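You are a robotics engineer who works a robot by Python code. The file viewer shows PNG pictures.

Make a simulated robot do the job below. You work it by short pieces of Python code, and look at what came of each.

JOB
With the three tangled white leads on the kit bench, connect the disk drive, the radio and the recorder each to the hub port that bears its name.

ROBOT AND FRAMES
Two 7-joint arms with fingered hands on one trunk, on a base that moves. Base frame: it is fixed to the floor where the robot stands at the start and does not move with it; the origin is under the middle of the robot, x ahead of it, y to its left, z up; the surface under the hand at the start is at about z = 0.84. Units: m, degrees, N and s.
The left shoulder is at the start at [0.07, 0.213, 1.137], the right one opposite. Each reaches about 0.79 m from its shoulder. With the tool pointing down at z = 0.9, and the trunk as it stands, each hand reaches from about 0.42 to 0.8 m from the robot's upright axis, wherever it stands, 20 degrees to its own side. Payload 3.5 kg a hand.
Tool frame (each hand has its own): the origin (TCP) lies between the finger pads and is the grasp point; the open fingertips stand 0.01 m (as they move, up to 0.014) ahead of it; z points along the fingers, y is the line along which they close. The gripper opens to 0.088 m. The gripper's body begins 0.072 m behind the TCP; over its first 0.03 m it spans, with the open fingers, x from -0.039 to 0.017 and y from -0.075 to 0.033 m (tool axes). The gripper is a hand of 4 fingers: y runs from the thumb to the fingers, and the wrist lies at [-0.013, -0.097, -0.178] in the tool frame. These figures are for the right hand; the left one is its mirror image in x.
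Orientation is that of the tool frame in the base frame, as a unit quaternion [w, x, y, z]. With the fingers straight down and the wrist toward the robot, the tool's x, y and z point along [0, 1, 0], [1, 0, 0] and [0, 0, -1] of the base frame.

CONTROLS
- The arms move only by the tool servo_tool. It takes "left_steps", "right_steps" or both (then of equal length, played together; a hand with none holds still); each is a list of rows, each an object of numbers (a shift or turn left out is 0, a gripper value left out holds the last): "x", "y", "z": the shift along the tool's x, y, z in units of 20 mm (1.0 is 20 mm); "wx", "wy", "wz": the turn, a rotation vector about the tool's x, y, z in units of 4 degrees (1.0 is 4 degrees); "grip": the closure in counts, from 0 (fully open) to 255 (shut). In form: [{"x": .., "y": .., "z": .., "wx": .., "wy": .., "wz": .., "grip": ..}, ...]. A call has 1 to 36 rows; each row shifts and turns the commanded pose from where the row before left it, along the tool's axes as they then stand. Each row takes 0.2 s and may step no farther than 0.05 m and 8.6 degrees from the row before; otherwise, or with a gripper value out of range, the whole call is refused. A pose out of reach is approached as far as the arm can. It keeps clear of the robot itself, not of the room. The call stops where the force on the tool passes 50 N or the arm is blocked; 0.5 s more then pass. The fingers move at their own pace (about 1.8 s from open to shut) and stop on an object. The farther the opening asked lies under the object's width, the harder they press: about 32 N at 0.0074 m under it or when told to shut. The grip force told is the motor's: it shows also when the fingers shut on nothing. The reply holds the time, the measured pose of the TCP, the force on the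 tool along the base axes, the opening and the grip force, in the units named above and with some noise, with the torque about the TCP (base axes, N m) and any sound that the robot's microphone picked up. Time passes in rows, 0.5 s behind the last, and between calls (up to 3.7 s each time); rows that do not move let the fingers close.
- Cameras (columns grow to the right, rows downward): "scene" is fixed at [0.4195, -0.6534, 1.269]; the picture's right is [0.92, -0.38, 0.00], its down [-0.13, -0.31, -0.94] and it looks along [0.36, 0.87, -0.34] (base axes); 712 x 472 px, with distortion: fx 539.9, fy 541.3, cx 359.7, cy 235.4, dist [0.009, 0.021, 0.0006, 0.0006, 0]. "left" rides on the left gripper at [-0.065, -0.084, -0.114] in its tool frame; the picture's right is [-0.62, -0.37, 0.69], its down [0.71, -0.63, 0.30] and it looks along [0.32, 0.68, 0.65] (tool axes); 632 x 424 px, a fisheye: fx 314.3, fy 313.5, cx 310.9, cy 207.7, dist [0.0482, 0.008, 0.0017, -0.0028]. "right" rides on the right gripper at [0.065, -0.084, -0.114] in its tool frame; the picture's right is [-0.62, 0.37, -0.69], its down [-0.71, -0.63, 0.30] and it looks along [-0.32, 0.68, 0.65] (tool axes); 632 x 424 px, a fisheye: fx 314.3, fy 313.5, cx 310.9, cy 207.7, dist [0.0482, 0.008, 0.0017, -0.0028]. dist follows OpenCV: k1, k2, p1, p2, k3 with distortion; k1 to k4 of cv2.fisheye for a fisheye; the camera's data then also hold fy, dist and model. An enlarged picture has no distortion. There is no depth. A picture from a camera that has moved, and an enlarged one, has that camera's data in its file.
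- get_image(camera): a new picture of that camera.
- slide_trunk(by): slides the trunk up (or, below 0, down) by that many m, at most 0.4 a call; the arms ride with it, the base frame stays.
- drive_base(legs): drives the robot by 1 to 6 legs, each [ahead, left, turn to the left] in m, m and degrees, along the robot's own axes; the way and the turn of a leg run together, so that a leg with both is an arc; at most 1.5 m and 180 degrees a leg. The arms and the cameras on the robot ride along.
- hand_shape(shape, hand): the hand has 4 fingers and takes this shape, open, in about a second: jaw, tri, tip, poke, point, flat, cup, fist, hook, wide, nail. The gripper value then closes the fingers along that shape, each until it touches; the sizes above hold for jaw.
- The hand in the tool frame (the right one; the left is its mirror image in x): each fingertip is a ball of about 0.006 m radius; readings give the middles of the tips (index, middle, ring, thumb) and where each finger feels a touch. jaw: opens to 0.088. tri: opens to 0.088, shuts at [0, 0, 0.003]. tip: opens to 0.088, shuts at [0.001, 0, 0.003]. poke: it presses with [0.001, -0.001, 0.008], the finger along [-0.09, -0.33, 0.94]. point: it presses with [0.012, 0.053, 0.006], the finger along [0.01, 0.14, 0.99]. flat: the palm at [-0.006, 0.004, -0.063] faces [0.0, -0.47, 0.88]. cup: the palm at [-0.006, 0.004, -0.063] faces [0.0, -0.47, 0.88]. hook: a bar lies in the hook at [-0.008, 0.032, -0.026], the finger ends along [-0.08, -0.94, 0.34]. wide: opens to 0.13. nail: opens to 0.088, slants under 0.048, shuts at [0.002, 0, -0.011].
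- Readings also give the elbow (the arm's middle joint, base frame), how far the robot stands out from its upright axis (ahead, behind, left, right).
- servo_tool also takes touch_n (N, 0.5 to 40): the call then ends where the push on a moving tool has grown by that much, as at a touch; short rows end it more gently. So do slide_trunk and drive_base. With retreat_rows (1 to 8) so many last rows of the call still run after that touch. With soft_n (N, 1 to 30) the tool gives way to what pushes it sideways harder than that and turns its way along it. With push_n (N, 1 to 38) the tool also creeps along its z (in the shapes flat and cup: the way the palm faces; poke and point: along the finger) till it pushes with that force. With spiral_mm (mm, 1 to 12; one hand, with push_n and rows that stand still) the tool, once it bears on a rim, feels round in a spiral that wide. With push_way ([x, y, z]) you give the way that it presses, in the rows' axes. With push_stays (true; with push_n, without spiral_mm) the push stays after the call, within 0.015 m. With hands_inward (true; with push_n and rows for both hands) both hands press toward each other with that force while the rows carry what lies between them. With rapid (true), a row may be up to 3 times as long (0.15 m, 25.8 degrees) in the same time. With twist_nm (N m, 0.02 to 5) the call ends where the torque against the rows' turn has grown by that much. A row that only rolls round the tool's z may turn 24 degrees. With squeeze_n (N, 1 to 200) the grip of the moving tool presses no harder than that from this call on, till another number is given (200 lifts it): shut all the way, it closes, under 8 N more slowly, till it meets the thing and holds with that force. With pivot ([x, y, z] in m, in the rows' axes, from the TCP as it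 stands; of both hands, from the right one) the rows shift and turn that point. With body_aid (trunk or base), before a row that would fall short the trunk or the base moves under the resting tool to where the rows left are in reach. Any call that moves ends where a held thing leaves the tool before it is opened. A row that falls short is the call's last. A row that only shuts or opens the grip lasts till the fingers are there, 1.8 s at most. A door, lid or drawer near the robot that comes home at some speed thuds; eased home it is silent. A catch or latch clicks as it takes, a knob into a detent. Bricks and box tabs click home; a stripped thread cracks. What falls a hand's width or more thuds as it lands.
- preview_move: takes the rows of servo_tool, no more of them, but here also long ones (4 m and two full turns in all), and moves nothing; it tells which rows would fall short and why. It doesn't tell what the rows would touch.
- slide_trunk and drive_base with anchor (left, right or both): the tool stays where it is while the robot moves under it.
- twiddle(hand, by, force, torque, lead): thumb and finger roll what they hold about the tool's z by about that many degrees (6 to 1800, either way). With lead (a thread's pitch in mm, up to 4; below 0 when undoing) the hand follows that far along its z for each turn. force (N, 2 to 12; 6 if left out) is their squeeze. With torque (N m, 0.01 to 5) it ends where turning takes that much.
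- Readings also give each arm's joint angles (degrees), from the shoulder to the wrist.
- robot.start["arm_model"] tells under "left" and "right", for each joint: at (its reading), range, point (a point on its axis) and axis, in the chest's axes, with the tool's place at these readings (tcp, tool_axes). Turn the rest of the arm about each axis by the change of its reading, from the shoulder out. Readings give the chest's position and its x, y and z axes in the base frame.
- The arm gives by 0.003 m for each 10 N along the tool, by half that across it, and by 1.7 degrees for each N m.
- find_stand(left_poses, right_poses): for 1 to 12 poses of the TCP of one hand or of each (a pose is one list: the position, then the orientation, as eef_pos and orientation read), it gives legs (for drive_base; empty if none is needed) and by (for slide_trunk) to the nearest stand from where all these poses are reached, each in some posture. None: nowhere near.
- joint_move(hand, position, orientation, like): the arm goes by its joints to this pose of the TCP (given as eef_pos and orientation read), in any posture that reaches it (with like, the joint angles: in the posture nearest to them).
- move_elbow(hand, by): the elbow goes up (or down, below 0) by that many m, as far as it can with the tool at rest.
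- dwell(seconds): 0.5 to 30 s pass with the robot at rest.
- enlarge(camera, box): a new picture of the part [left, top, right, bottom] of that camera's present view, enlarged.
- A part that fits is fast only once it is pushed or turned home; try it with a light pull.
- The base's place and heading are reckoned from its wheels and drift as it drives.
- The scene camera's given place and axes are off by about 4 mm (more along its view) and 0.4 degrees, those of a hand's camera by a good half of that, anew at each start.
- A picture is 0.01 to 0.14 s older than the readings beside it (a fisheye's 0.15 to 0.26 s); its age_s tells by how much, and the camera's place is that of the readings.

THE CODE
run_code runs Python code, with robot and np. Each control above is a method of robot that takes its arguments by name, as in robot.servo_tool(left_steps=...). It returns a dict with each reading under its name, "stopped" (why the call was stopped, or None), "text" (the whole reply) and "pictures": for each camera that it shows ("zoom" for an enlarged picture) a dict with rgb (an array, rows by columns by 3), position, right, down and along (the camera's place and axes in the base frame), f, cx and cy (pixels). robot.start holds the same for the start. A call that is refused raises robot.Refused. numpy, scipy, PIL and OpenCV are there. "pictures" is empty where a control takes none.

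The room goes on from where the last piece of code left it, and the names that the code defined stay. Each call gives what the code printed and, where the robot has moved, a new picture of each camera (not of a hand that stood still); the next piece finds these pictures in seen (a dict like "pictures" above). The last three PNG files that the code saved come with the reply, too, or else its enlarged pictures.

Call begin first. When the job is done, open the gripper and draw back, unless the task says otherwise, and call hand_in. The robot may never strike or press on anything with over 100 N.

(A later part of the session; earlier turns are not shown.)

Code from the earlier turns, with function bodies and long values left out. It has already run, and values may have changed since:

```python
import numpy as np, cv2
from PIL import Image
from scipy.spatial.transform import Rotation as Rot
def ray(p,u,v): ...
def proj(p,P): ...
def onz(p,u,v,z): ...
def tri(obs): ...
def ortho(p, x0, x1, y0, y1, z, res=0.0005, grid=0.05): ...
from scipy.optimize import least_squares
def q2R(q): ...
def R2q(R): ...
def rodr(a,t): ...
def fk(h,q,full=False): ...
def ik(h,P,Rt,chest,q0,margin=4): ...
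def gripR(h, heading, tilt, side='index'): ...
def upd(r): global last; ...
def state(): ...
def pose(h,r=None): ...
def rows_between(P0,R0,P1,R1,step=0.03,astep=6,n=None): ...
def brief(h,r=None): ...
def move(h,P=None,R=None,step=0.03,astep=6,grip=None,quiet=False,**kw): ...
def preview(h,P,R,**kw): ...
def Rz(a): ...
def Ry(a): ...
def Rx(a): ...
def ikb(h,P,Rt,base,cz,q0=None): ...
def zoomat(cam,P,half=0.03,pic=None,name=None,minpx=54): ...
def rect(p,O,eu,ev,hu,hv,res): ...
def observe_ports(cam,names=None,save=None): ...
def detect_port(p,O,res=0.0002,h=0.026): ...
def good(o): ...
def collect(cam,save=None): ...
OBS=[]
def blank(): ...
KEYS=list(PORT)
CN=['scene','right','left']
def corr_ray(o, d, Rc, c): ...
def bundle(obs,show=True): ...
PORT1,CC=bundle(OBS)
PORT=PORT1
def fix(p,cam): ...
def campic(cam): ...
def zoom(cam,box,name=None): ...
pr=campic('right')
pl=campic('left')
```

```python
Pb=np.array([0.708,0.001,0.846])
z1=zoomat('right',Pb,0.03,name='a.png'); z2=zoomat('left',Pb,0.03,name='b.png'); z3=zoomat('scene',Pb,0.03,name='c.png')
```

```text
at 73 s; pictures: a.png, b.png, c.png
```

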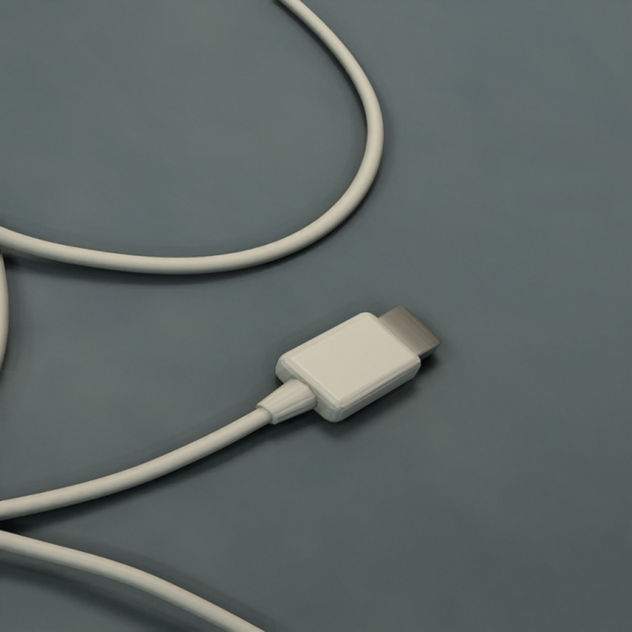

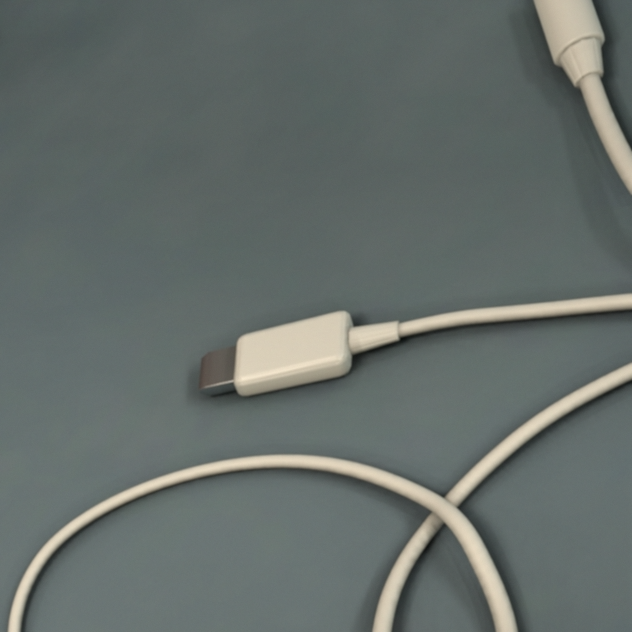

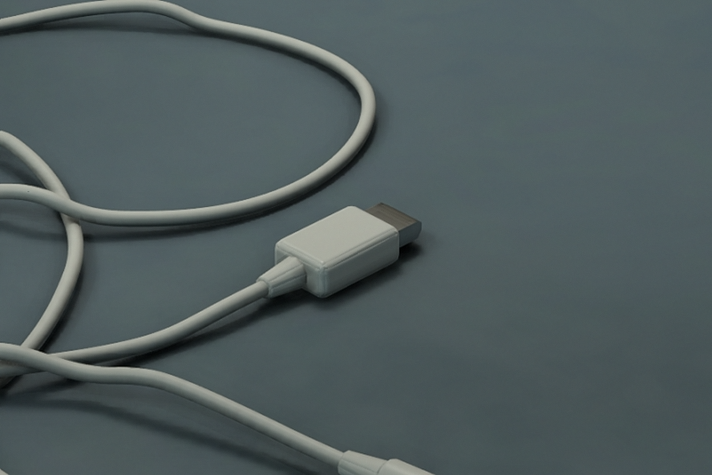

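```python
def _sph(n=60):
    i=np.arange(n)+.5; ph=np.arccos(1-2*i/n); th=np.pi*(1+5**.5)*i
    return np.stack([np.cos(th)*np.sin(ph),np.sin(th)*np.sin(ph),np.cos(ph)],1)
SPH=_sph(80); CIR=np.stack([np.zeros(32),np.cos(np.arange(32)*np.pi/16),np.sin(np.arange(32)*np.pi/16)],1)
DIM={'A':dict(L=26,W=17,H=10,r=2,Lc=11,r0=3.4,r1=2.4,Lm=10,Wm=12,Hm=4.5),
     'C':dict(L=24,W=13,H=9,r=2,Lc=11,r0=3.4,r1=2.4,Lm=7,Wm=8.4,Hm=2.6),
     'J':dict(L=26,W=10,r=1,Lc=11,r0=3.6,r1=2.4,Lm=14,Wm=3.5),
     'B':dict(L=26,W=11,r=1,Lc=11,r0=3.6,r1=2.4,Lm=10,Wm=5.5)}
def parts(kind,d=None):
    d=d or DIM[kind]; ex=np.array([1.,0,0]); r=d['r']
    if kind in 'AC':
        cs=np.array([[x,y,z] for x in (-r,-d['L']+r) for y in (-d['W']/2+r,d['W']/2-r) for z in (-d['H']/2+r,d['H']/2-r)])
        body=(cs[:,None]+r*SPH[None]).reshape(-1,3)
        met=np.array([[x,y*(d['Wm']/2-c),z*(d['Hm']/2-c)] for x,c in ((0,0),(d['Lm']-1.2,0),(d['Lm'],0.7)) for y in (-1,1) for z in (-1,1)])
    else:
        R=d['W']/2
        body=np.vstack([CIR*rr+ex*x for x,rr in ((0,R-r),(-.3*r,R-.3*r),(-r,R),(-d['L']+r,R),(-d['L']+.3*r,R-.3*r),(-d['L'],R-r))])
        met=np.vstack([CIR*(d['Wm']/2-c)+ex*x for x,c in ((0,0),(d['Lm']-1.2,0),(d['Lm'],0.7))])
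    cone=np.vstack([CIR*d['r0']-ex*d['L'],CIR*d['r1']-ex*(d['L']+d['Lc'])])
    return [body/1000,cone/1000,met/1000]
def outline(p,kind,P,R,d=None,sp=4):
    ps=parts(kind,d); uvs=[proj(p,x@R.T+P) for x in ps]
    hs=[cv2.convexHull(u.astype(np.float32),returnPoints=False).ravel() for u in uvs]
    polys=[u[h].astype(np.float32) for u,h in zip(uvs,hs)]
    capc=proj(p,P-R[:,0]*((d or DIM[kind])['L']+(d or DIM[kind])['Lc'])/1000)[0]
    sc=p['f']/np.linalg.norm(P-p['position'])/1000
    out=[]
    for k,(u,h) in enumerate(zip(uvs,hs)):
        c=u[h].mean(0); acc=0
        for i in range(len(h)):
            a,b=h[i],h[(i+1)%len(h)]; e=u[b]-u[a]; l=np.linalg.norm(e)
            if l<1e-6: continue
            n=np.array([e[1],-e[0]])/l; n=n if n@(u[a]-c)>0 else -n
            while acc<l:
                t=acc/l; q=u[a]+e*t; acc+=sp
                if any(cv2.pointPolygonTest(polys[j],(float(q[0]),float(q[1])),True)>-3 for j in range(3) if j!=k): continue
                if k==1 and np.linalg.norm(q-capc)<3.0*sc: continue
                out.append((k,a,b,t,q,n))
            acc-=l
    return out,polys
def fitplug(pics,kind,P,R,free=(),ranges=(2.5,1.5,0.8,0.5),balls=(),save='fit.png',prior=None,usemetal=True,verbose=True):
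    d=dict(DIM[kind]); P=np.array(P,float); R=R.copy(); P0=P.copy(); R0=R.copy()
    ims=[cv2.GaussianBlur(p['rgb'].astype(np.float32),(0,0),1.0) for p in pics]
    for rg in ranges:
        M=[]
        for p,im in zip(pics,ims):
            sc=p['f']/np.linalg.norm(P-p['position'])/1000; s=max(3,rg*sc); ts=np.arange(-s-1,s+1.01,0.5)
            ol,_=outline(p,kind,P,R,d,sp=max(3,0.7*sc)); m=[]
            for k,a,b,t,q,n in ol:
                if k==2 and not usemetal: continue
                skip=False
                for B in balls:
                    if np.linalg.norm(B-p['position'])<np.linalg.norm(P-R[:,0]*0.013-p['position'])+0.004 and np.linalg.norm(proj(p,B)[0]-q)<7.5*sc: skip=True
                if skip: continue
                xy=(q[None]+ts[:,None]*n[None]).astype(np.float32)
                if xy.min()<1 or xy[:,0].max()>im.shape[1]-2 or xy[:,1].max()>im.shape[0]-2: continue
                v=cv2.remap(im,xy[None,:,0],xy[None,:,1],cv2.INTER_LINEAR)[0]
                g=(v[:-4]-v[4:])/2
                sco=np.abs(g).mean(1)*0.5+np.abs(g[:,0]-g[:,2]) if k==2 else g[:,0]*0.7+(g[:,0]-g[:,2])*1.0
                j=int(np.argmax(sco))
                if sco[j]<1.5 or j in (0,len(sco)-1): continue
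                m.append((k,a,b,t,q+n*ts[j+2],n,min(1,sco[j]/5),sc))
            M.append(m)
        def res(x):
            dd=dict(d)
            for i,f in enumerate(free): dd[f]=d[f]+x[6+i]
            ps=parts(kind,dd); Rn=R@Rot.from_rotvec(x[3:6]/20).as_matrix(); Pn=P+x[:3]/1000; r=[]
            for p,m in zip(pics,M):
                if not m: continue
                X=np.array([ps[k][a]*(1-t)+ps[k][b]*t for k,a,b,t,*_ in m])
                uv=proj(p,X@Rn.T+Pn)
                r.append(((uv-np.array([e[4] for e in m]))*np.array([e[5] for e in m])).sum(1)/m[0][7]*np.array([e[6] for e in m]))
            r.append(x*0.03)
            if prior is not None:
                r.append((Pn-P0)*1000*prior[0]); r.append(np.degrees(Rot.from_matrix(R0.T@Rn).as_rotvec())*np.array(prior[1]))
            return np.concatenate(r)
        s=least_squares(res,np.zeros(6+len(free)),loss='cauchy',f_scale=max(0.15,rg/4),diff_step=None,max_nfev=15)
        x=s.x; P=P+x[:3]/1000; R=R@Rot.from_rotvec(x[3:6]/20).as_matrix()
        for i,f in enumerate(free): d[f]+=x[6+i]
    if save: overlay(pics,kind,P,R,d,save,M)
    if verbose: print('P',P,'hpr',np.round(hpr(R),1),{f:round(d[f],2) for f in free},'n',[len(m) for m in M],'med',round(float(np.median(np.abs(s.fun))),3))
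    return P,R,d
def hpr(R):
    a=Rot.from_matrix(R).as_euler('ZYX',degrees=True); return np.array([a[0],-a[1],a[2]])  # heading, nose-up pitch, roll
def Rh(h,p=0,r=0): return Rot.from_euler('ZYX',[h,-p,r],degrees=True).as_matrix()
def overlay(pics,kind,P,R,d=None,save='fit.png',M=None,half=0.032,size=420):
    tiles=[]
    for i,p in enumerate(pics):
        c=proj(p,P-R[:,0]*0.010)[0]; hw=half*p['f']/np.linalg.norm(P-p['position']); k=size/(2*hw)
        A=np.array([[k,0,size/2-k*c[0]],[0,k,size/2-k*c[1]]])
        im=cv2.warpAffine(p['rgb'],A,(size,size),flags=cv2.INTER_CUBIC)
        im=np.clip((im/255.)**0.8*255,0,255).astype(np.uint8)
        ol,_=outline(p,kind,P,R,d,sp=6/k)
        for kk,a,b,t,q,n in ol:
            u=A@np.r_[q,1]; cv2.circle(im,(int(round(u[0]*16)),int(round(u[1]*16))),10,(255,0,0) if kk<2 else (255,255,0),-1,cv2.LINE_AA,4)
        cv2.putText(im,p.get('cam',''),(4,14),0,0.5,(255,255,0),1); tiles.append(im)
    Image.fromarray(np.hstack(tiles)).save(save)
Pf,Rf,dA=fitplug([z1,z2,z3],'A',[0.719,0.005,0.845],Rh(15),free=('L','W','H','r','Lm','Wm','Hm','r0','r1'),ranges=(3,2,1.2,0.8,0.5))
```

```text
P [0.7106 0.0025 0.8433] hpr [ 18.8 -14.8  -2.9] {'L': np.float64(9.49), 'W': np.float64(0.62), 'H': np.float64(-5.05), 'r': np.float64(-5.99), 'Lm': np.float64(2.14), 'Wm': np.float64(11.47), 'Hm': np.float64(0.56), 'r0': np.float64(5.59), 'r1': np.float64(6.58)} n [32, 24, 29] med 0.065
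at 73 s; pictures: fit.png
```

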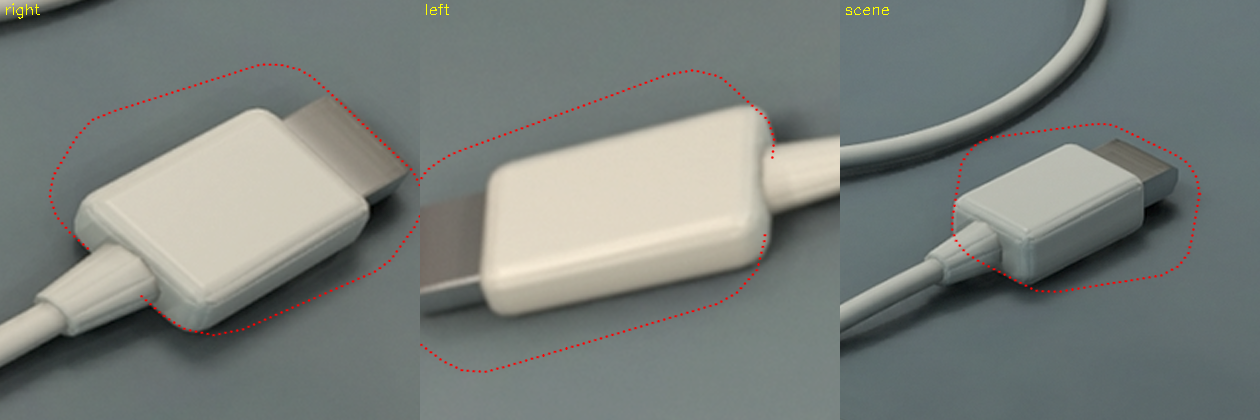

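```python
print('tip L top',tri([(z1,400,306),(z2,201,390),(z3,381,202)]))
print('tip R top',tri([(z1,440,342),(z2,203,356),(z3,421,221)]))
print('cone end',tri([(z1,265,413),(z2,399,331),(z3,263,287)]))
Pf,Rf,dA=fitplug([z1,z2,z3],'A',[0.7165,0.005,0.845],Rh(15),ranges=(2,1.2,0.8),save='a.png')
Pf,Rf,dA=fitplug([z1,z2,z3],'A',Pf,Rf,free=('L','W','H'),ranges=(1.5,1,0.6),usemetal=False,save='b.png')
```

```text
tip L top (array([0.7193, 0.0125, 0.8468]), [1.3, 0.5, 1.3])
tip R top (array([0.7241, 0.0017, 0.8465]), [1.0, 0.4, 0.9])
cone end (array([ 0.6807, -0.0091,  0.8452]), [1.1, 0.3, 0.9])
P [0.7159 0.0052 0.8452] hpr [20.2 -0.2 -6.8] {} n [45, 62, 77] med 0.15
P [0.718  0.006  0.8457] hpr [21.9  0.6 -4. ] {'L': np.float64(29.59), 'W': np.float64(14.78), 'H': np.float64(11.32)} n [56, 108, 74] med 0.11
at 73 s; pictures: a.png, b.png
```

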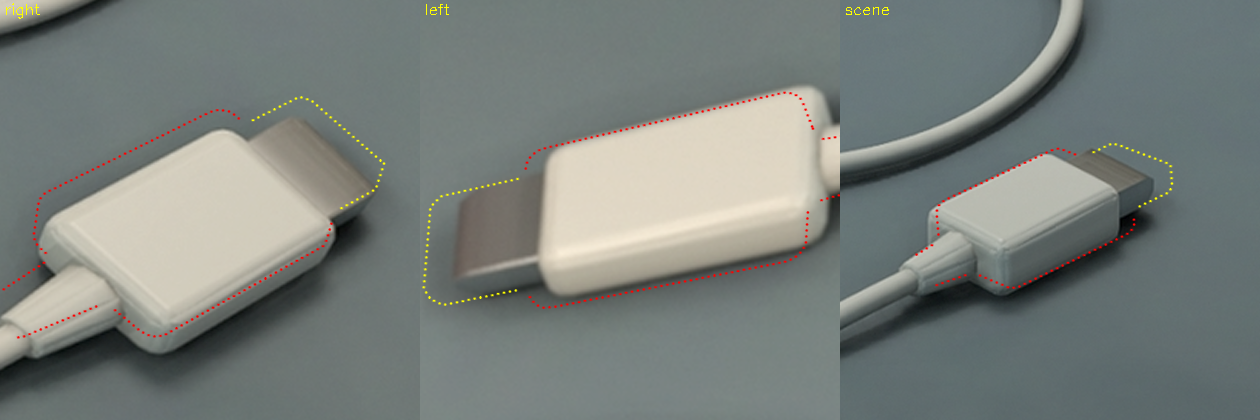

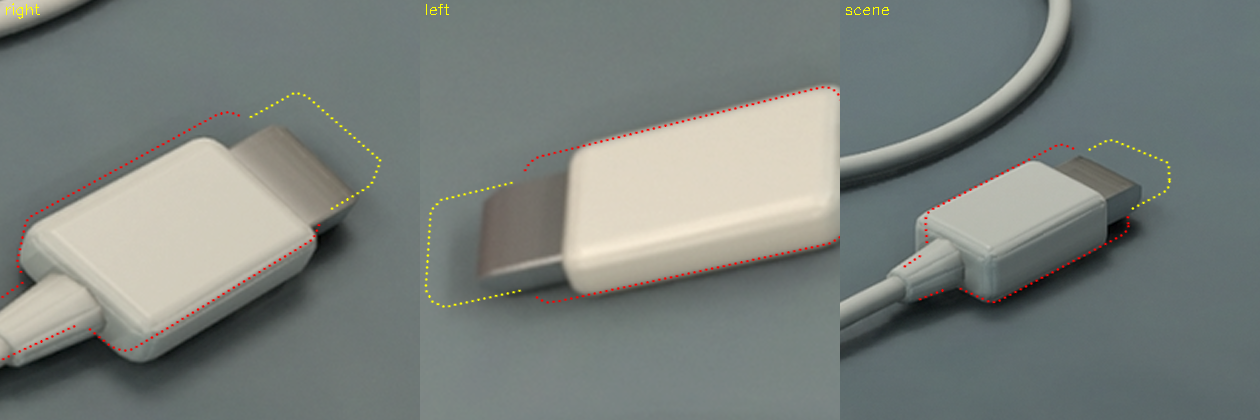

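```python
def portres(cam,names=None,verbose=True):
    pic=campic(cam); out={}
    for k in names or PORT:
        z=zoomat(cam,PORT[k],0.035,pic)
        if z is None: continue
        d=detect_port(z,PORT[k])
        if d is None or not good(dict(k=k,sz=d[2])): continue
        u,v=proj(z,d[0])[0]; o,dr=ray(z,u,v); w=PORT[k]-o; e=dr*(w@dr)-w
        out[k]=e
        if verbose: print(cam,k,np.round(e*1000,2))
    return out
for c in CN: portres(c)
for i in range(4):
    r=state(); print(r['right_eef_pos'],r['right_orientation'],r['left_eef_pos'],r['robot x, y, heading'],r['chest position'],campic('right')['position'],campic('right')['along'])
print(z1['position'],z1['along'])
blank()
```

```text
scene hRADIO [-0.01  0.04  0.07]
scene hREC [-0.03  0.03  0.02]
scene hDISK [ 0.05 -0.01  0.04]
scene DISK [0.   0.02 0.06]
scene RADIO [-0.01  0.03  0.06]
scene REC [0.02 0.03 0.09]
right hRADIO [ 1.3  -0.85  0.96]
right hREC [ 1.2  -0.99  1.03]
right hDISK [ 1.07 -1.06  1.17]
right DISK [ 1.12 -0.93  0.95]
right RADIO [ 0.89 -0.97  1.12]
right REC [ 0.68 -0.92  1.35]
left hRADIO [ 0.6   1.89 -0.18]
left hREC [ 0.98  1.77 -0.17]
left hDISK [ 1.16  1.62 -0.3 ]
left DISK [ 0.48  2.02 -0.03]
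left RADIO [ 0.98  1.91 -0.24]
[0.6779, -0.1696, 1.0304] [0.0, 0.573, 0.82, 0.0] [0.6596, 0.2197, 1.0498] [0.1714, -0.0157, -0.1] [0.1777, -0.0184, 1.1373] [ 0.5788 -0.1362  1.1442] [ 0.756  -0.0694 -0.6509]
[0.6779, -0.1697, 1.0304] [0.0, 0.573, 0.82, 0.0] [0.6596, 0.2197, 1.0498] [0.1714, -0.0157, -0.1] [0.1777, -0.0184, 1.1373] [ 0.5788 -0.1362  1.1442] [ 0.756  -0.0695 -0.6509]
[0.6779, -0.1696, 1.0304] [0.0, 0.573, 0.82, 0.0] [0.6596, 0.2197, 1.0498] [0.1714, -0.0157, -0.1] [0.1777, -0.0184, 1.1373] [ 0.5788 -0.1362  1.1442] [ 0.7559 -0.0694 -0.6509]
[0.6779, -0.1696, 1.0304] [0.0, 0.573, 0.82, 0.0] [0.6596, 0.2197, 1.0498] [0.1714, -0.0157, -0.1] [0.1777, -0.0184, 1.1373] [ 0.5788 -0.1362  1.1442] [ 0.7559 -0.0694 -0.6509]
[ 0.5788 -0.136   1.1441] [ 0.7559 -0.0696 -0.651 ]
at 75 s; pictures: scene, z.png
```

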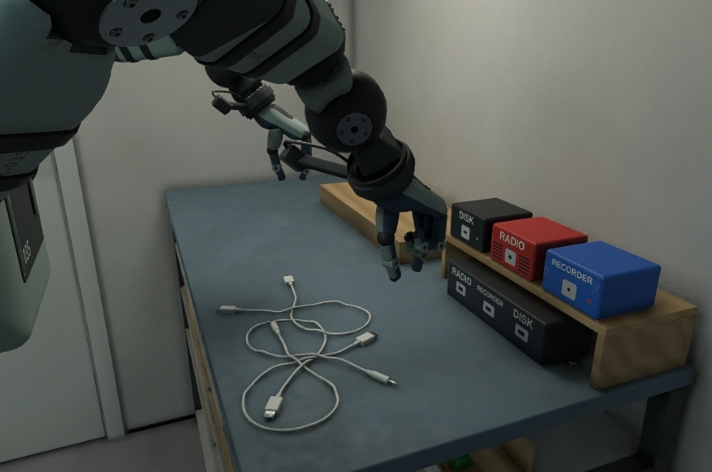

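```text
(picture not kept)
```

```python
def collect_raw(cam):
    global CC
    keep=CC; CC={c:np.zeros(6) for c in CN}
    try: collect(cam)
    finally: CC=keep
collect_raw('right'); collect_raw('left')
PORT2,CC2=bundle(OBS); blank()
```

```text
right ['hRADIO', 'hREC', 'hDISK', 'DISK', 'RADIO', 'REC'] rejected []
left ['hRADIO', 'hREC', 'hDISK', 'DISK', 'RADIO'] rejected []
hRADIO [0.8978 0.0486 0.8706] [0.3921 0.3773 0.5642]
hREC [ 0.8976 -0.0313  0.8707] [0.3842 0.377  0.5622]
hDISK [ 0.8974 -0.1111  0.8707] [0.4014 0.3952 0.5733]
DISK [0.9297 0.0935 0.9531] [0.4226 0.4383 0.5779]
RADIO [ 0.9295 -0.0313  0.9531] [0.3856 0.4339 0.5704]
REC [ 0.9293 -0.1561  0.953 ] [0.4342 0.4636 0.5879]
scene [2.7849 5.8015 1.3907] [0.1194 0.087  0.0582]
right [-0.8332 -2.388   1.4023] [0.0247 0.1011 0.0324]
left [-0.8846 -1.789  -1.6224] [-0.2383 -0.2527  0.0127]
rms mm 0.09588593077434134 max 0.23573282057066447
[[-0.    0.   -0.   -0.    0.    0.  ]
 [-0.03  0.2   0.05 -0.09 -0.01  0.  ]
 [-0.15  0.13 -0.4  -0.11  0.02  0.13]
 [-0.32 -0.01 -0.12  0.01 -0.12 -0.  ]
 [-0.39 -0.06  0.29  0.04 -0.09  0.01]
 [ 0.32 -0.11  0.22  0.07  0.1  -0.04]
 [ 0.47  0.08  0.25 -0.05  0.09 -0.08]
 [ 0.21  0.04 -0.25 -0.02  0.05  0.01]
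 [-0.19 -0.11 -0.06  0.05 -0.09  0.  ]
 [ 0.04 -0.01  0.2   0.01  0.01 -0.  ]
 [ 0.09 -0.13 -0.26  0.02  0.05 -0.01]
 [-0.15 -0.26 -0.13  0.07 -0.02 -0.02]
 [ 0.02  0.11  0.08 -0.03 -0.   -0.03]
 [ 0.01  0.38  0.11 -0.13 -0.01  0.01]
 [ 0.2  -0.05 -0.06  0.04  0.09  0.02]
 [-0.36 -0.07  0.1   0.02 -0.13 -0.04]
 [ 0.18 -0.21 -0.03  0.07  0.05  0.04]]
at 75 s; pictures: z.png
```

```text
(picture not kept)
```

```python
PORT,CC=PORT2,CC2
VC={}
def fix(p,cam):
    if p.get('fixed'): return p
    p=dict(p); Rc=np.array([p['right'],p['down'],p['along']]).T; c=CC[cam].copy()
    U,_,Vt=np.linalg.svd(Rc); Rc=U@Vt; pos=np.array(p['position'],float); p['raw']=(pos.copy(),Rc.copy())
    if cam in VC and np.linalg.norm(VC[cam][0]-pos)<0.006 and np.abs(VC[cam][1]-Rc).max()<0.01: c=c+VC[cam][2]
    p['position']=pos+Rc@c[:3]; Rn=Rc@Rot.from_rotvec(c[3:]).as_matrix()
    p['right'],p['down'],p['along']=Rn.T; p['fixed']=True; p['cam']=cam; return p
def register(cam,names=None):
    VC.pop(cam,None); pic=campic(cam); obs=[]
    for k in names or PORT:
        z=zoomat(cam,PORT[k],0.035,pic)
        if z is None: continue
        d=detect_port(z,PORT[k])
        if d is None or not good(dict(k=k,sz=d[2])): continue
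        u,v=proj(z,d[0])[0]; o,dr=ray(z,u,v); obs.append((k,o,dr))
    if not obs: print(cam,'no ports seen'); return
    Rc=pic['raw'][1]
    def res(c):
        r=[]
        for k,o,dr in obs:
            o2,d2=corr_ray(o,dr,Rc,c); v=PORT[k]-o2; r+=list((v-d2*(v@d2))/0.00012)
        return np.r_[r,c[:3]/0.0007,c[3:]/np.radians(0.12)]
    s=least_squares(res,np.zeros(6),x_scale=1e-3); VC[cam]=(pic['raw'][0],Rc,s.x)
    print('reg',cam,[o[0] for o in obs],np.round(s.x[:3]*1000,2),np.round(np.degrees(s.x[3:]),2),'max res',round(np.abs(s.fun[:-6]).max()*0.12,2))
register('right'); register('left')
z1=zoomat('right',Pb,0.03); z2=zoomat('left',Pb,0.03); z3=zoomat('scene',Pb,0.03)
print('tip L top',tri([(z1,400,306),(z2,201,390),(z3,381,202)]))
DIM['A'].update(Lm=9)
Pf,Rf,dA=fitplug([z1,z2,z3],'A',[0.714,0.004,0.8445],Rh(20),ranges=(2,1.2,0.8),save='a.png')
Pf,Rf,dA=fitplug([z1,z2,z3],'A',Pf,Rf,free=('L','W','H'),ranges=(1.5,1,0.6),usemetal=False,save='b.png')
```

```text
reg right ['hRADIO', 'hREC', 'hDISK', 'DISK', 'RADIO', 'REC'] [-0.63 -0.17  0.33] [ 0.02 -0.1  -0.02] max res 0.1
reg left ['hRADIO', 'hREC', 'hDISK', 'DISK', 'RADIO'] [ 0.31 -0.4  -0.27] [0.04 0.03 0.05] max res 0.08
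tip L top (array([0.7194, 0.0118, 0.8472]), [1.6, 0.6, 1.5])
P [0.7131 0.0035 0.8447] hpr [21.9 -1.3 -5.2] {} n [140, 117, 120] med 0.204
P [0.7129 0.0029 0.8454] hpr [21.3  0.1  1.4] {'L': np.float64(25.5), 'W': np.float64(16.8), 'H': np.float64(8.84)} n [117, 120, 88] med 0.01
at 75 s; pictures: a.png, b.png
```

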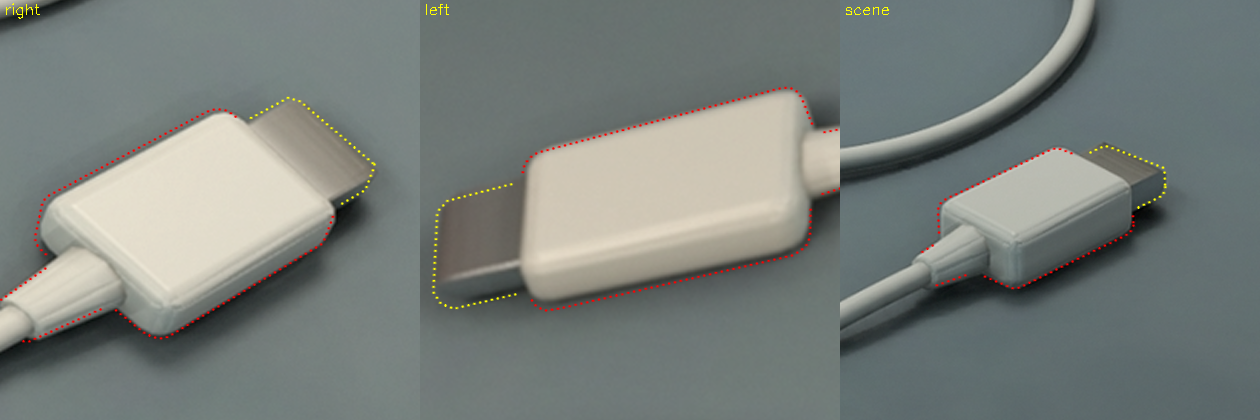

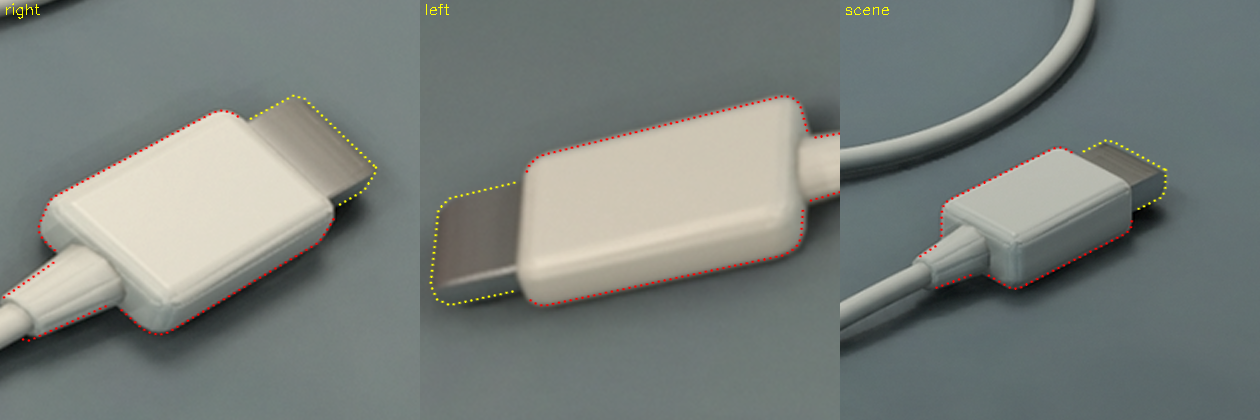

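```python
DIM['A'].update(L=25.7,W=16.9,H=9,Lm=9,r1=2.3)
ZT=0.8408
def goto(h,P,R=None,tol=0.0007,n=2,**kw):
    R=pose(h)[1] if R is None else R
    r=move(h,P,R,quiet=True,**kw)
    for i in range(n):
        if r['stopped']: break
        P1,R1=pose(h)
        if np.linalg.norm(P1-P)<tol and np.linalg.norm(Rot.from_matrix(R1@R.T).as_rotvec())<0.006: break
        r=move(h,P,R,quiet=True)
    P1,R1=pose(h); brief(h); print('  err mm',np.round((P1-P)*1000,1),'deg',round(np.degrees(np.linalg.norm(Rot.from_matrix(R1@R.T).as_rotvec())),2))
    return r
def tips(h,r=None):
    r=r or last; P,R=pose(h,r); return np.array(r[h+'_fingertips'])@R.T+P
Pj=np.array([0.537,-0.103,ZT+0.0045])
Rg=gripR('right',-124,38,'ring')
print(preview('right',Pj+[0,0,0.08],Rg))
q,e,ea=ikb('right',Pj,Rg,(0.172,-0.016,0),1.137,np.array(last['right_joint angles'])); print(q,e,ea)
```

```text
right hand would fall short: row 10, 11 (row 10: the arm would meet the robot's body; short by 0.015 m and 6.0 degrees; no clear posture reaches the last pose from here; it does with the base 0.0 m ahead and 0.1 to the left; it does with the tool turned by [13.0, 1.0, -7.0] degrees about the base axes; with body_aid the robot looks for a place from which the rows are in reach)
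right fingertips at the last pose, as now bent (base frame): [[0.551, -0.112, 0.922], [0.545, -0.084, 0.96], [0.539, -0.088, 0.974], [0.522, -0.092, 0.923]]
[114.4796 -19.      49.4365 104.5069  80.     -17.3753  40.3413] 0.004412890993461706 10.140032675214616
at 75 s; pictures: scene
```

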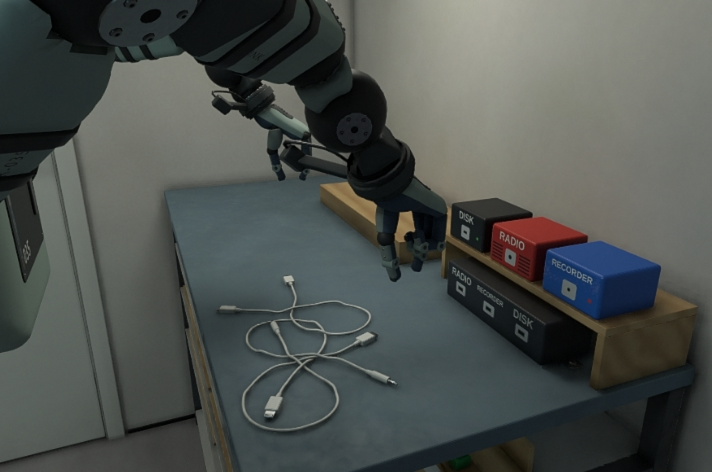

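```python
for tl in (15,0,-15):
    Rg=gripR('right',-124,tl,'ring')
    print(tl,preview('right',Pj+[0,0,0.0],Rg))
    q,e,ea=ikb('right',Pj,Rg,(0.172,-0.016,0),1.137,np.array(last['right_joint angles'])); print(q,e,ea)
```

```text
15 every row is in reach
right fingertips at the last pose, as now bent (base frame): [[0.551, -0.111, 0.842], [0.537, -0.097, 0.884], [0.528, -0.105, 0.894], [0.522, -0.091, 0.843]]
[116.5991 -16.7993  52.2884 118.2815  78.5414  -3.7785  64.0441] 1.2455912534270958e-05 0.024462052370286664
0 every row is in reach
right fingertips at the last pose, as now bent (base frame): [[0.551, -0.11, 0.842], [0.531, -0.105, 0.884], [0.521, -0.115, 0.891], [0.522, -0.091, 0.843]]
[118.4379 -12.989   51.2964 130.1664  74.6286  11.0132  80.1181] 1.815299793315285e-05 0.036225003579017034
-15 every row is in reach
right fingertips at the last pose, as now bent (base frame): [[0.552, -0.11, 0.842], [0.526, -0.113, 0.88], [0.515, -0.124, 0.884], [0.523, -0.09, 0.843]]
[117.564  -13.871   46.6705 139.1649  74.6435  28.773   98.7542] 3.0380279092032624e-05 0.06119423186782716
at 75 s; pictures: scene
```

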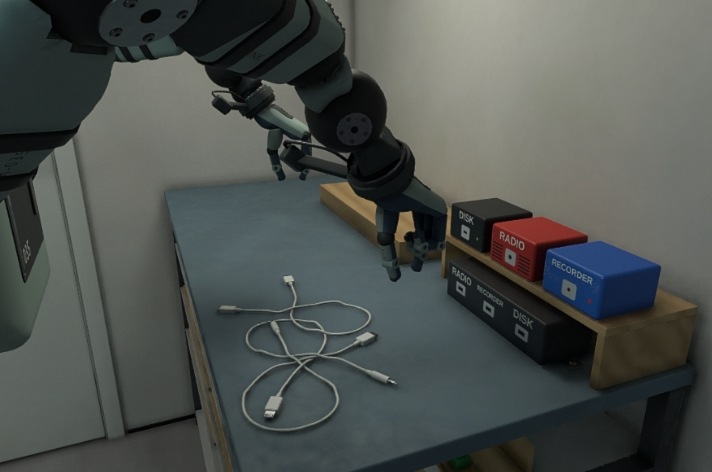

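```python
Rg=gripR('right',-124,8,'ring')
goto('right',Pj+[0,0,0.05],Rg,grip=160)
def look(P,cams,half=0.035):
    out=[]
    for c in cams:
        z=zoomat(c,P,half)
        if z is not None: out.append(z)
    return out
pics=look(Pj,['right','scene'])
f=Rh(-124)[:,0]
Pf,Rf,_=fitplug(pics,'A',Pj+f*0.013,Rh(-124),ranges=(4,2.5,1.5,0.8,0.5))
```

```text
right pos [0.5374, -0.1038, 0.8954] F [1.0, -0.1, -0.5] open 0.033 gf 0.1 q [131.7, -14.0, 55.2, 129.7, 70.0, -5.1, 71.4] stop None
  err mm [ 0.4 -0.8  0.1] deg 0.45
P [ 0.5299 -0.1137  0.845 ] hpr [-122.    -0.2   -1.2] {} n [136, 110] med 0.066
at 79 s; pictures: scene, right, fit.png
```

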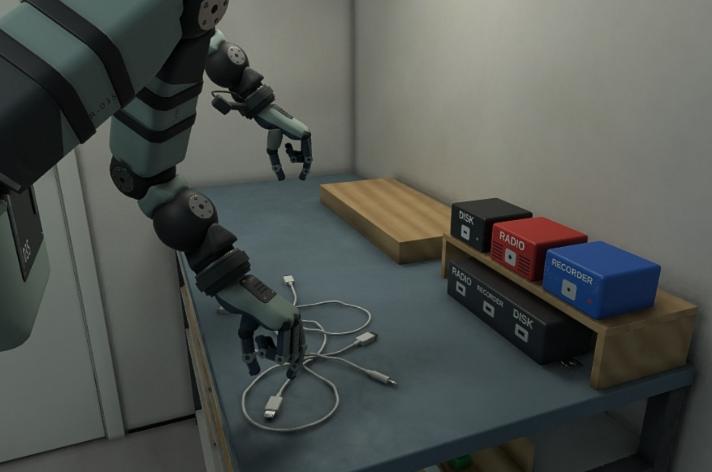

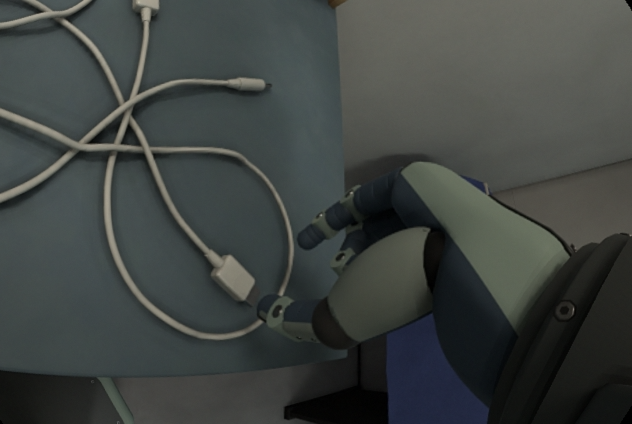

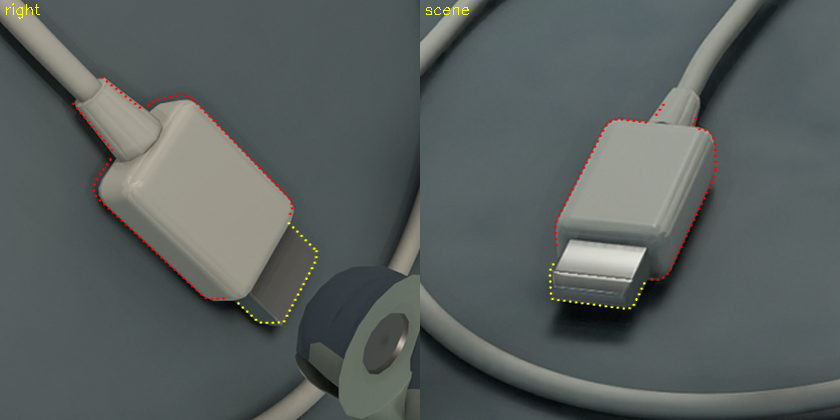

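```python
BALL=np.array([0,0,0.0033])
def tcp_for(Pball,R): return np.array(Pball)-R@BALL
def descend(h,dz,touch=2.0,st=0.002):
    P,R=pose(h); rows=rows_between(P,R,P+[0,0,-dz],R,step=st)
    r=upd(robot.servo_tool(**{h+'_steps':rows},touch_n=touch)); brief(h); return r
hd=hpr(Rf)[0]; Rg=gripR('right',hd,8,'ring'); C=Pf-Rf[:,0]*0.013; C[2]=ZT+0.006+0.008
goto('right',tcp_for(C,Rg),Rg,grip=175,step=0.012)
r=descend('right',0.012); print(r['text']); print(tips('right'))
zoomat('scene',C,0.04,name='a.png'); zoomat('right',C,0.04,name='b.png')
```

```text
right pos [0.5366, -0.1033, 0.858] F [0.1, -0.2, -0.2] open 0.028 gf 0.0 q [125.7, -17.9, 50.5, 127.3, 68.4, 0.5, 72.2] stop None
  err mm [-0.4 -1.1 -0.1] deg 0.16
right pos [0.5367, -0.1027, 0.8505] F [-0.2, 0.5, 2.4] open 0.0283 gf 0.0 q [124.4, -18.6, 49.4, 126.8, 68.2, 1.6, 72.8] stop stopped in row 6 (right hand): the force on the tool changed by as much as was asked; the commanded pose now lies on the row's line, as far along as the tool got
t: 83.1
left_eef_pos: [0.6591, 0.2204, 1.05]
left_orientation: [0.002, 0.82, 0.573, -0.001]
left_wrist_force: [-0.6, -0.9, -0.4]
left_ft_torque: [0.0, 0.01, 0.01]
left_opening: 0.0211
left_grasp_force: 0.0
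left_shape: tip
left_fingertips: [[0.0009, 0.0169, 0.0029], [0.0069, -0.0027, -0.0389], [0.0205, -0.0063, -0.0458], [0.0007, -0.018, 0.0032]]
left_joint angles: [140.0, 59.1, 60.3, 117.1, 61.2, -5.6, -49.9]
left_elbow: [0.3675, 0.4367, 1.2611]
right_eef_pos: [0.5367, -0.1027, 0.8505]
right_orientation: [0.034, 0.873, 0.483, -0.061]
right_wrist_force: [-0.2, 0.5, 2.4]
right_ft_torque: [-0.04, -0.02, 0.03]
right_opening: 0.0283
right_grasp_force: 0.0
right_shape: tip
right_fingertips: [[-0.0007, 0.0196, 0.0025], [-0.0063, -0.0029, -0.0403], [-0.021, -0.0062, -0.0455], [-0.0003, -0.0197, 0.002]]
right_touch: [[0.0026, 0.0223, 0.0099], -, -, -]
right_joint angles: [124.4, -18.6, 49.4, 126.8, 68.2, 1.6, 72.8]
right_elbow: [0.4807, -0.116, 1.2775]
right joints allow a turn about the tool's z of: [0.0, -230.0]
trunk travel left (down, up): [-0.701, 0.139]
robot x, y, heading: [0.1714, -0.0157, -0.1]
stands out: [0.525, 0.265, 0.529, 0.278]
chest position: [0.1776, -0.0174, 1.1371]
chest axes: [[1.0, 0.0, -0.0026], [0.0, 1.0, -0.0016], [0.0026, 0.0016, 1.0]]
stopped in row 6 (right hand): the force on the tool changed by as much as was asked; the commanded pose now lies on the row's line, as far along as the tool got
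[[ 0.5528 -0.114   0.8481]
 [ 0.5339 -0.1017  0.8913]
 [ 0.5237 -0.1116  0.8985]
 [ 0.5197 -0.0927  0.8486]]
at 83 s; pictures: scene, right, a.png, b.png
```

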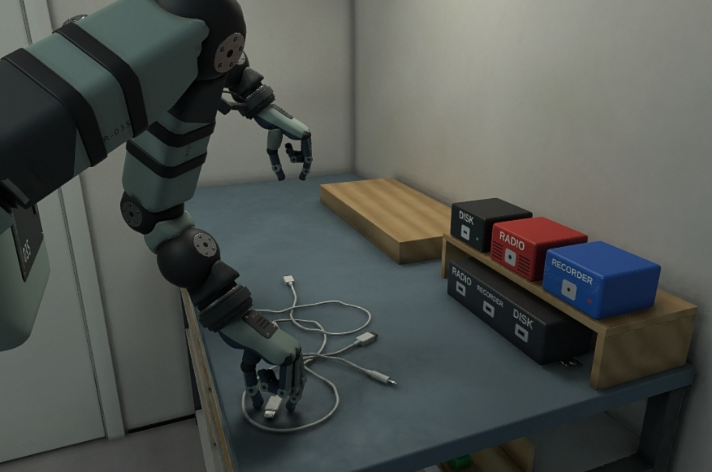

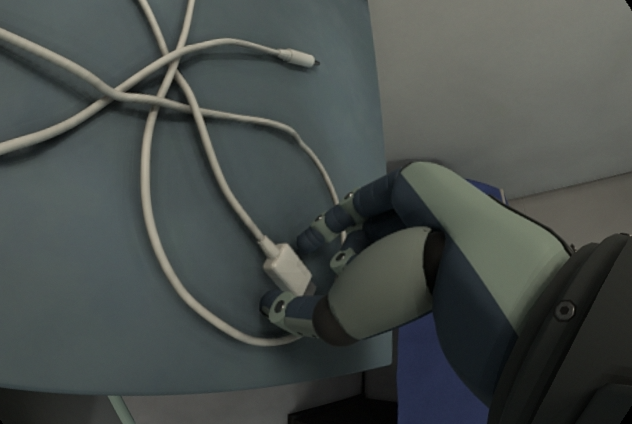

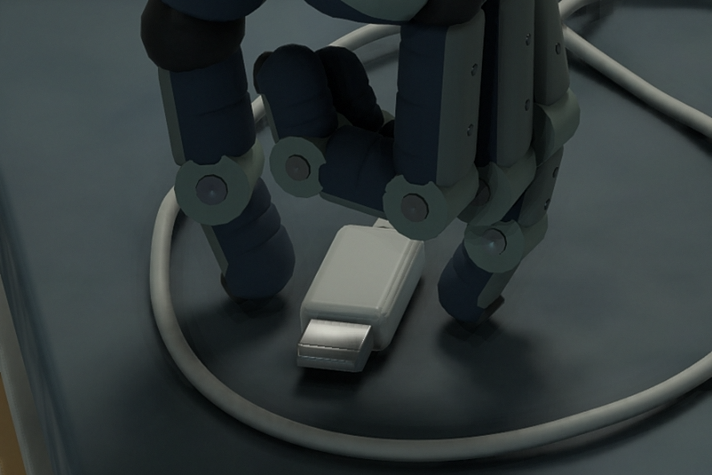

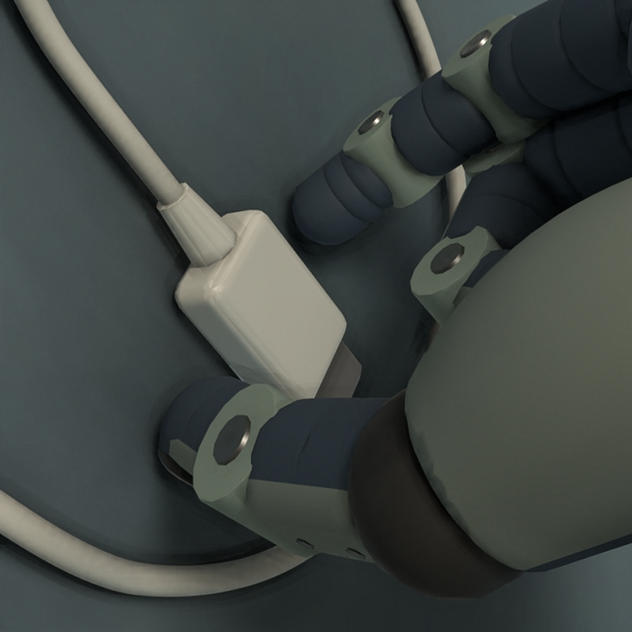

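```python
r=upd(robot.servo_tool(right_steps=[{'grip':255},{}],squeeze_n=15)); brief('right'); print(r.get('right_touch'),r['right_fingertips'])
zoomat('scene',C,0.04,name='a.png')
P,R=pose('right'); move('right',P+[0,0,0.012],step=0.004); print(last.get('right_touch'))
pics=look(C+[0,0,0.005],['right','scene'])
Pf2,Rf2,_=fitplug(pics,'A',Pf+[0,0,0.012],Rf,ranges=(4,2.5,1.5,0.8,0.5),balls=tips('right')[[0,3]])
```

```text
right pos [0.5374, -0.1032, 0.8513] F [-0.1, 0.5, 0.9] open 0.0115 gf 7.1 q [124.5, -18.6, 49.4, 126.7, 68.3, 1.4, 72.6] stop None
[[0.0012, 0.0084, 0.0036], None, None, [-0.0006, -0.0105, 0.0025]] [[0.0011, 0.0095, 0.003], [-0.0062, -0.0038, -0.0454], [-0.0212, -0.0059, -0.0508], [-0.0004, -0.0134, 0.0021]]
right pos [0.5359, -0.1032, 0.8644] F [0.1, 0.4, -0.1] open 0.0135 gf 6.8 q [126.8, -17.4, 51.1, 128.0, 68.5, -0.2, 72.2] stop None
  err mm [-1.5  0.   1.1] deg 0.0
[[0.0012, 0.0073, 0.0033], None, None, [0.001, -0.0105, 0.002]]
P [ 0.5285 -0.1146  0.8584] hpr [-123.5    0.5   -4.2] {} n [74, 61] med 0.097
at 87 s; pictures: scene, right, a.png, fit.png
```

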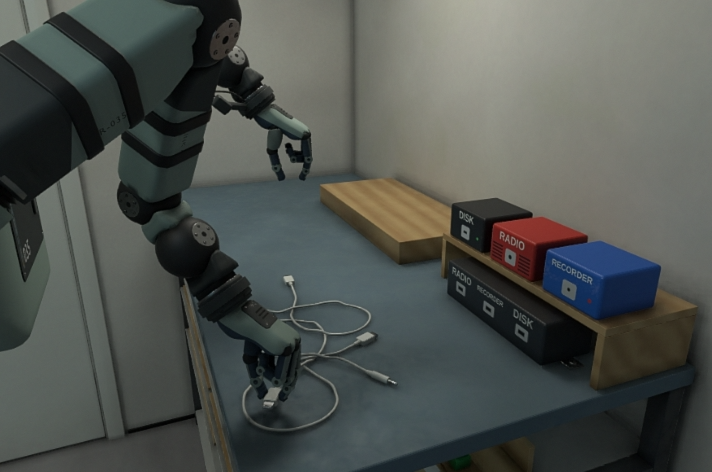

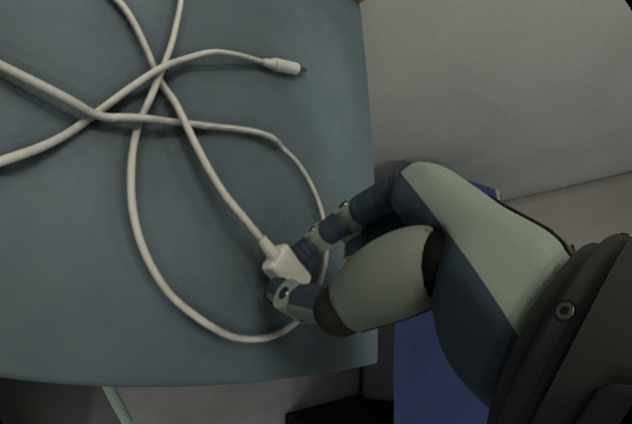

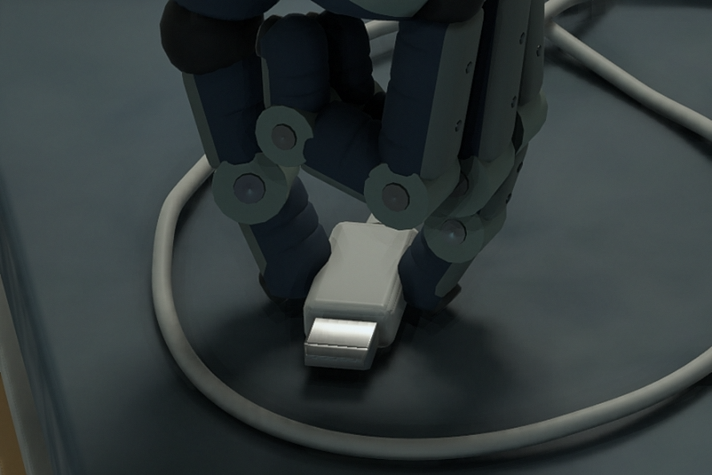

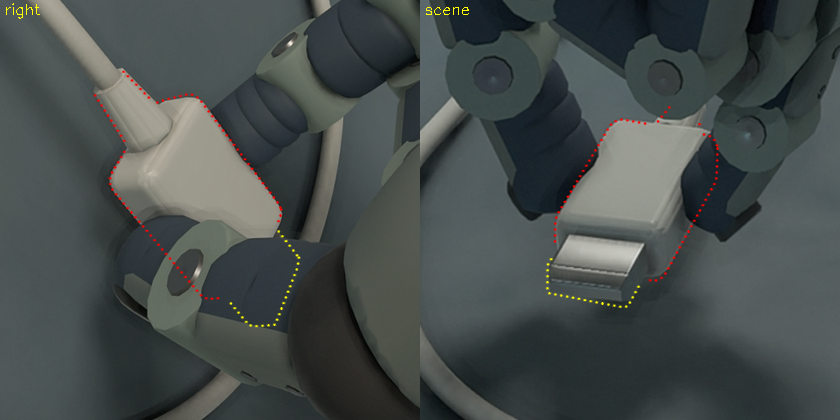

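```python
P,R=pose('right')
move('right',[0.555,-0.11,0.878],gripR('right',-115,8,'ring'),step=0.01)
move('right',[0.60,-0.13,0.878],gripR('right',-98,8,'ring'),step=0.01)
move('right',[0.648,-0.13,0.872],gripR('right',-78,8,'ring'),step=0.01)
```

```text
right pos [0.5559, -0.1105, 0.878] F [0.1, -0.1, 0.2] open 0.0127 gf 6.7 q [129.5, -13.2, 49.7, 129.5, 66.4, 4.4, 62.8] stop None
  err mm [ 0.9 -0.5  0. ] deg 0.15
right pos [0.6002, -0.1297, 0.877] F [-0.2, 0.0, 0.1] open 0.0127 gf 7.0 q [129.4, -2.8, 41.5, 129.3, 57.4, 20.2, 36.3] stop None
  err mm [ 0.2  0.3 -1. ] deg 0.42
right pos [0.6493, -0.1289, 0.8712] F [-0.4, -0.1, 0.6] open 0.0126 gf 6.9 q [126.8, 10.1, 36.1, 122.2, 39.8, 26.5, -4.6] stop None
  err mm [ 1.3  1.1 -0.8] deg 0.46
at 91 s; pictures: scene, right
```

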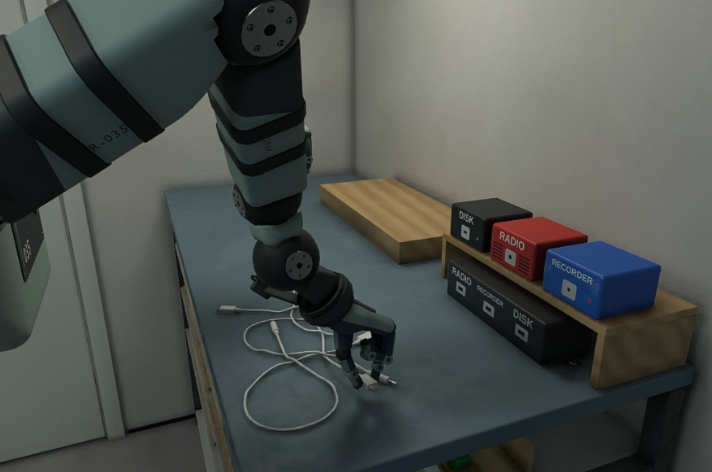

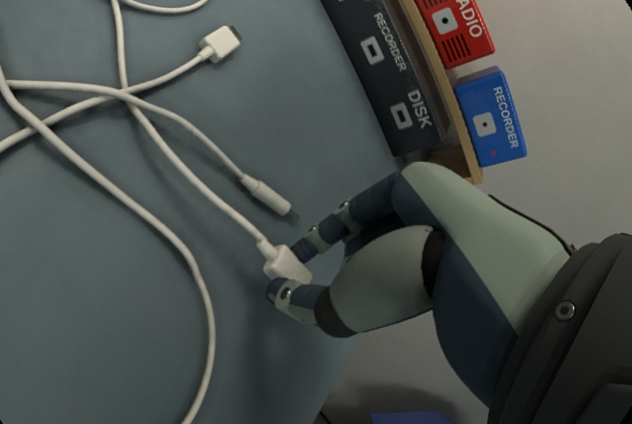

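```python
def top(cams,x0=0.46,x1=0.92,y0=-0.24,y1=0.30,z=None,res=0.0007,name='top.png'):
    z=ZT+0.002 if z is None else z
    Image.fromarray(np.hstack([ortho(campic(c),x0,x1,y0,y1,z,res) for c in cams])).save(name)
top(['right','left'])
```

```text
at 91 s; pictures: top.png
```

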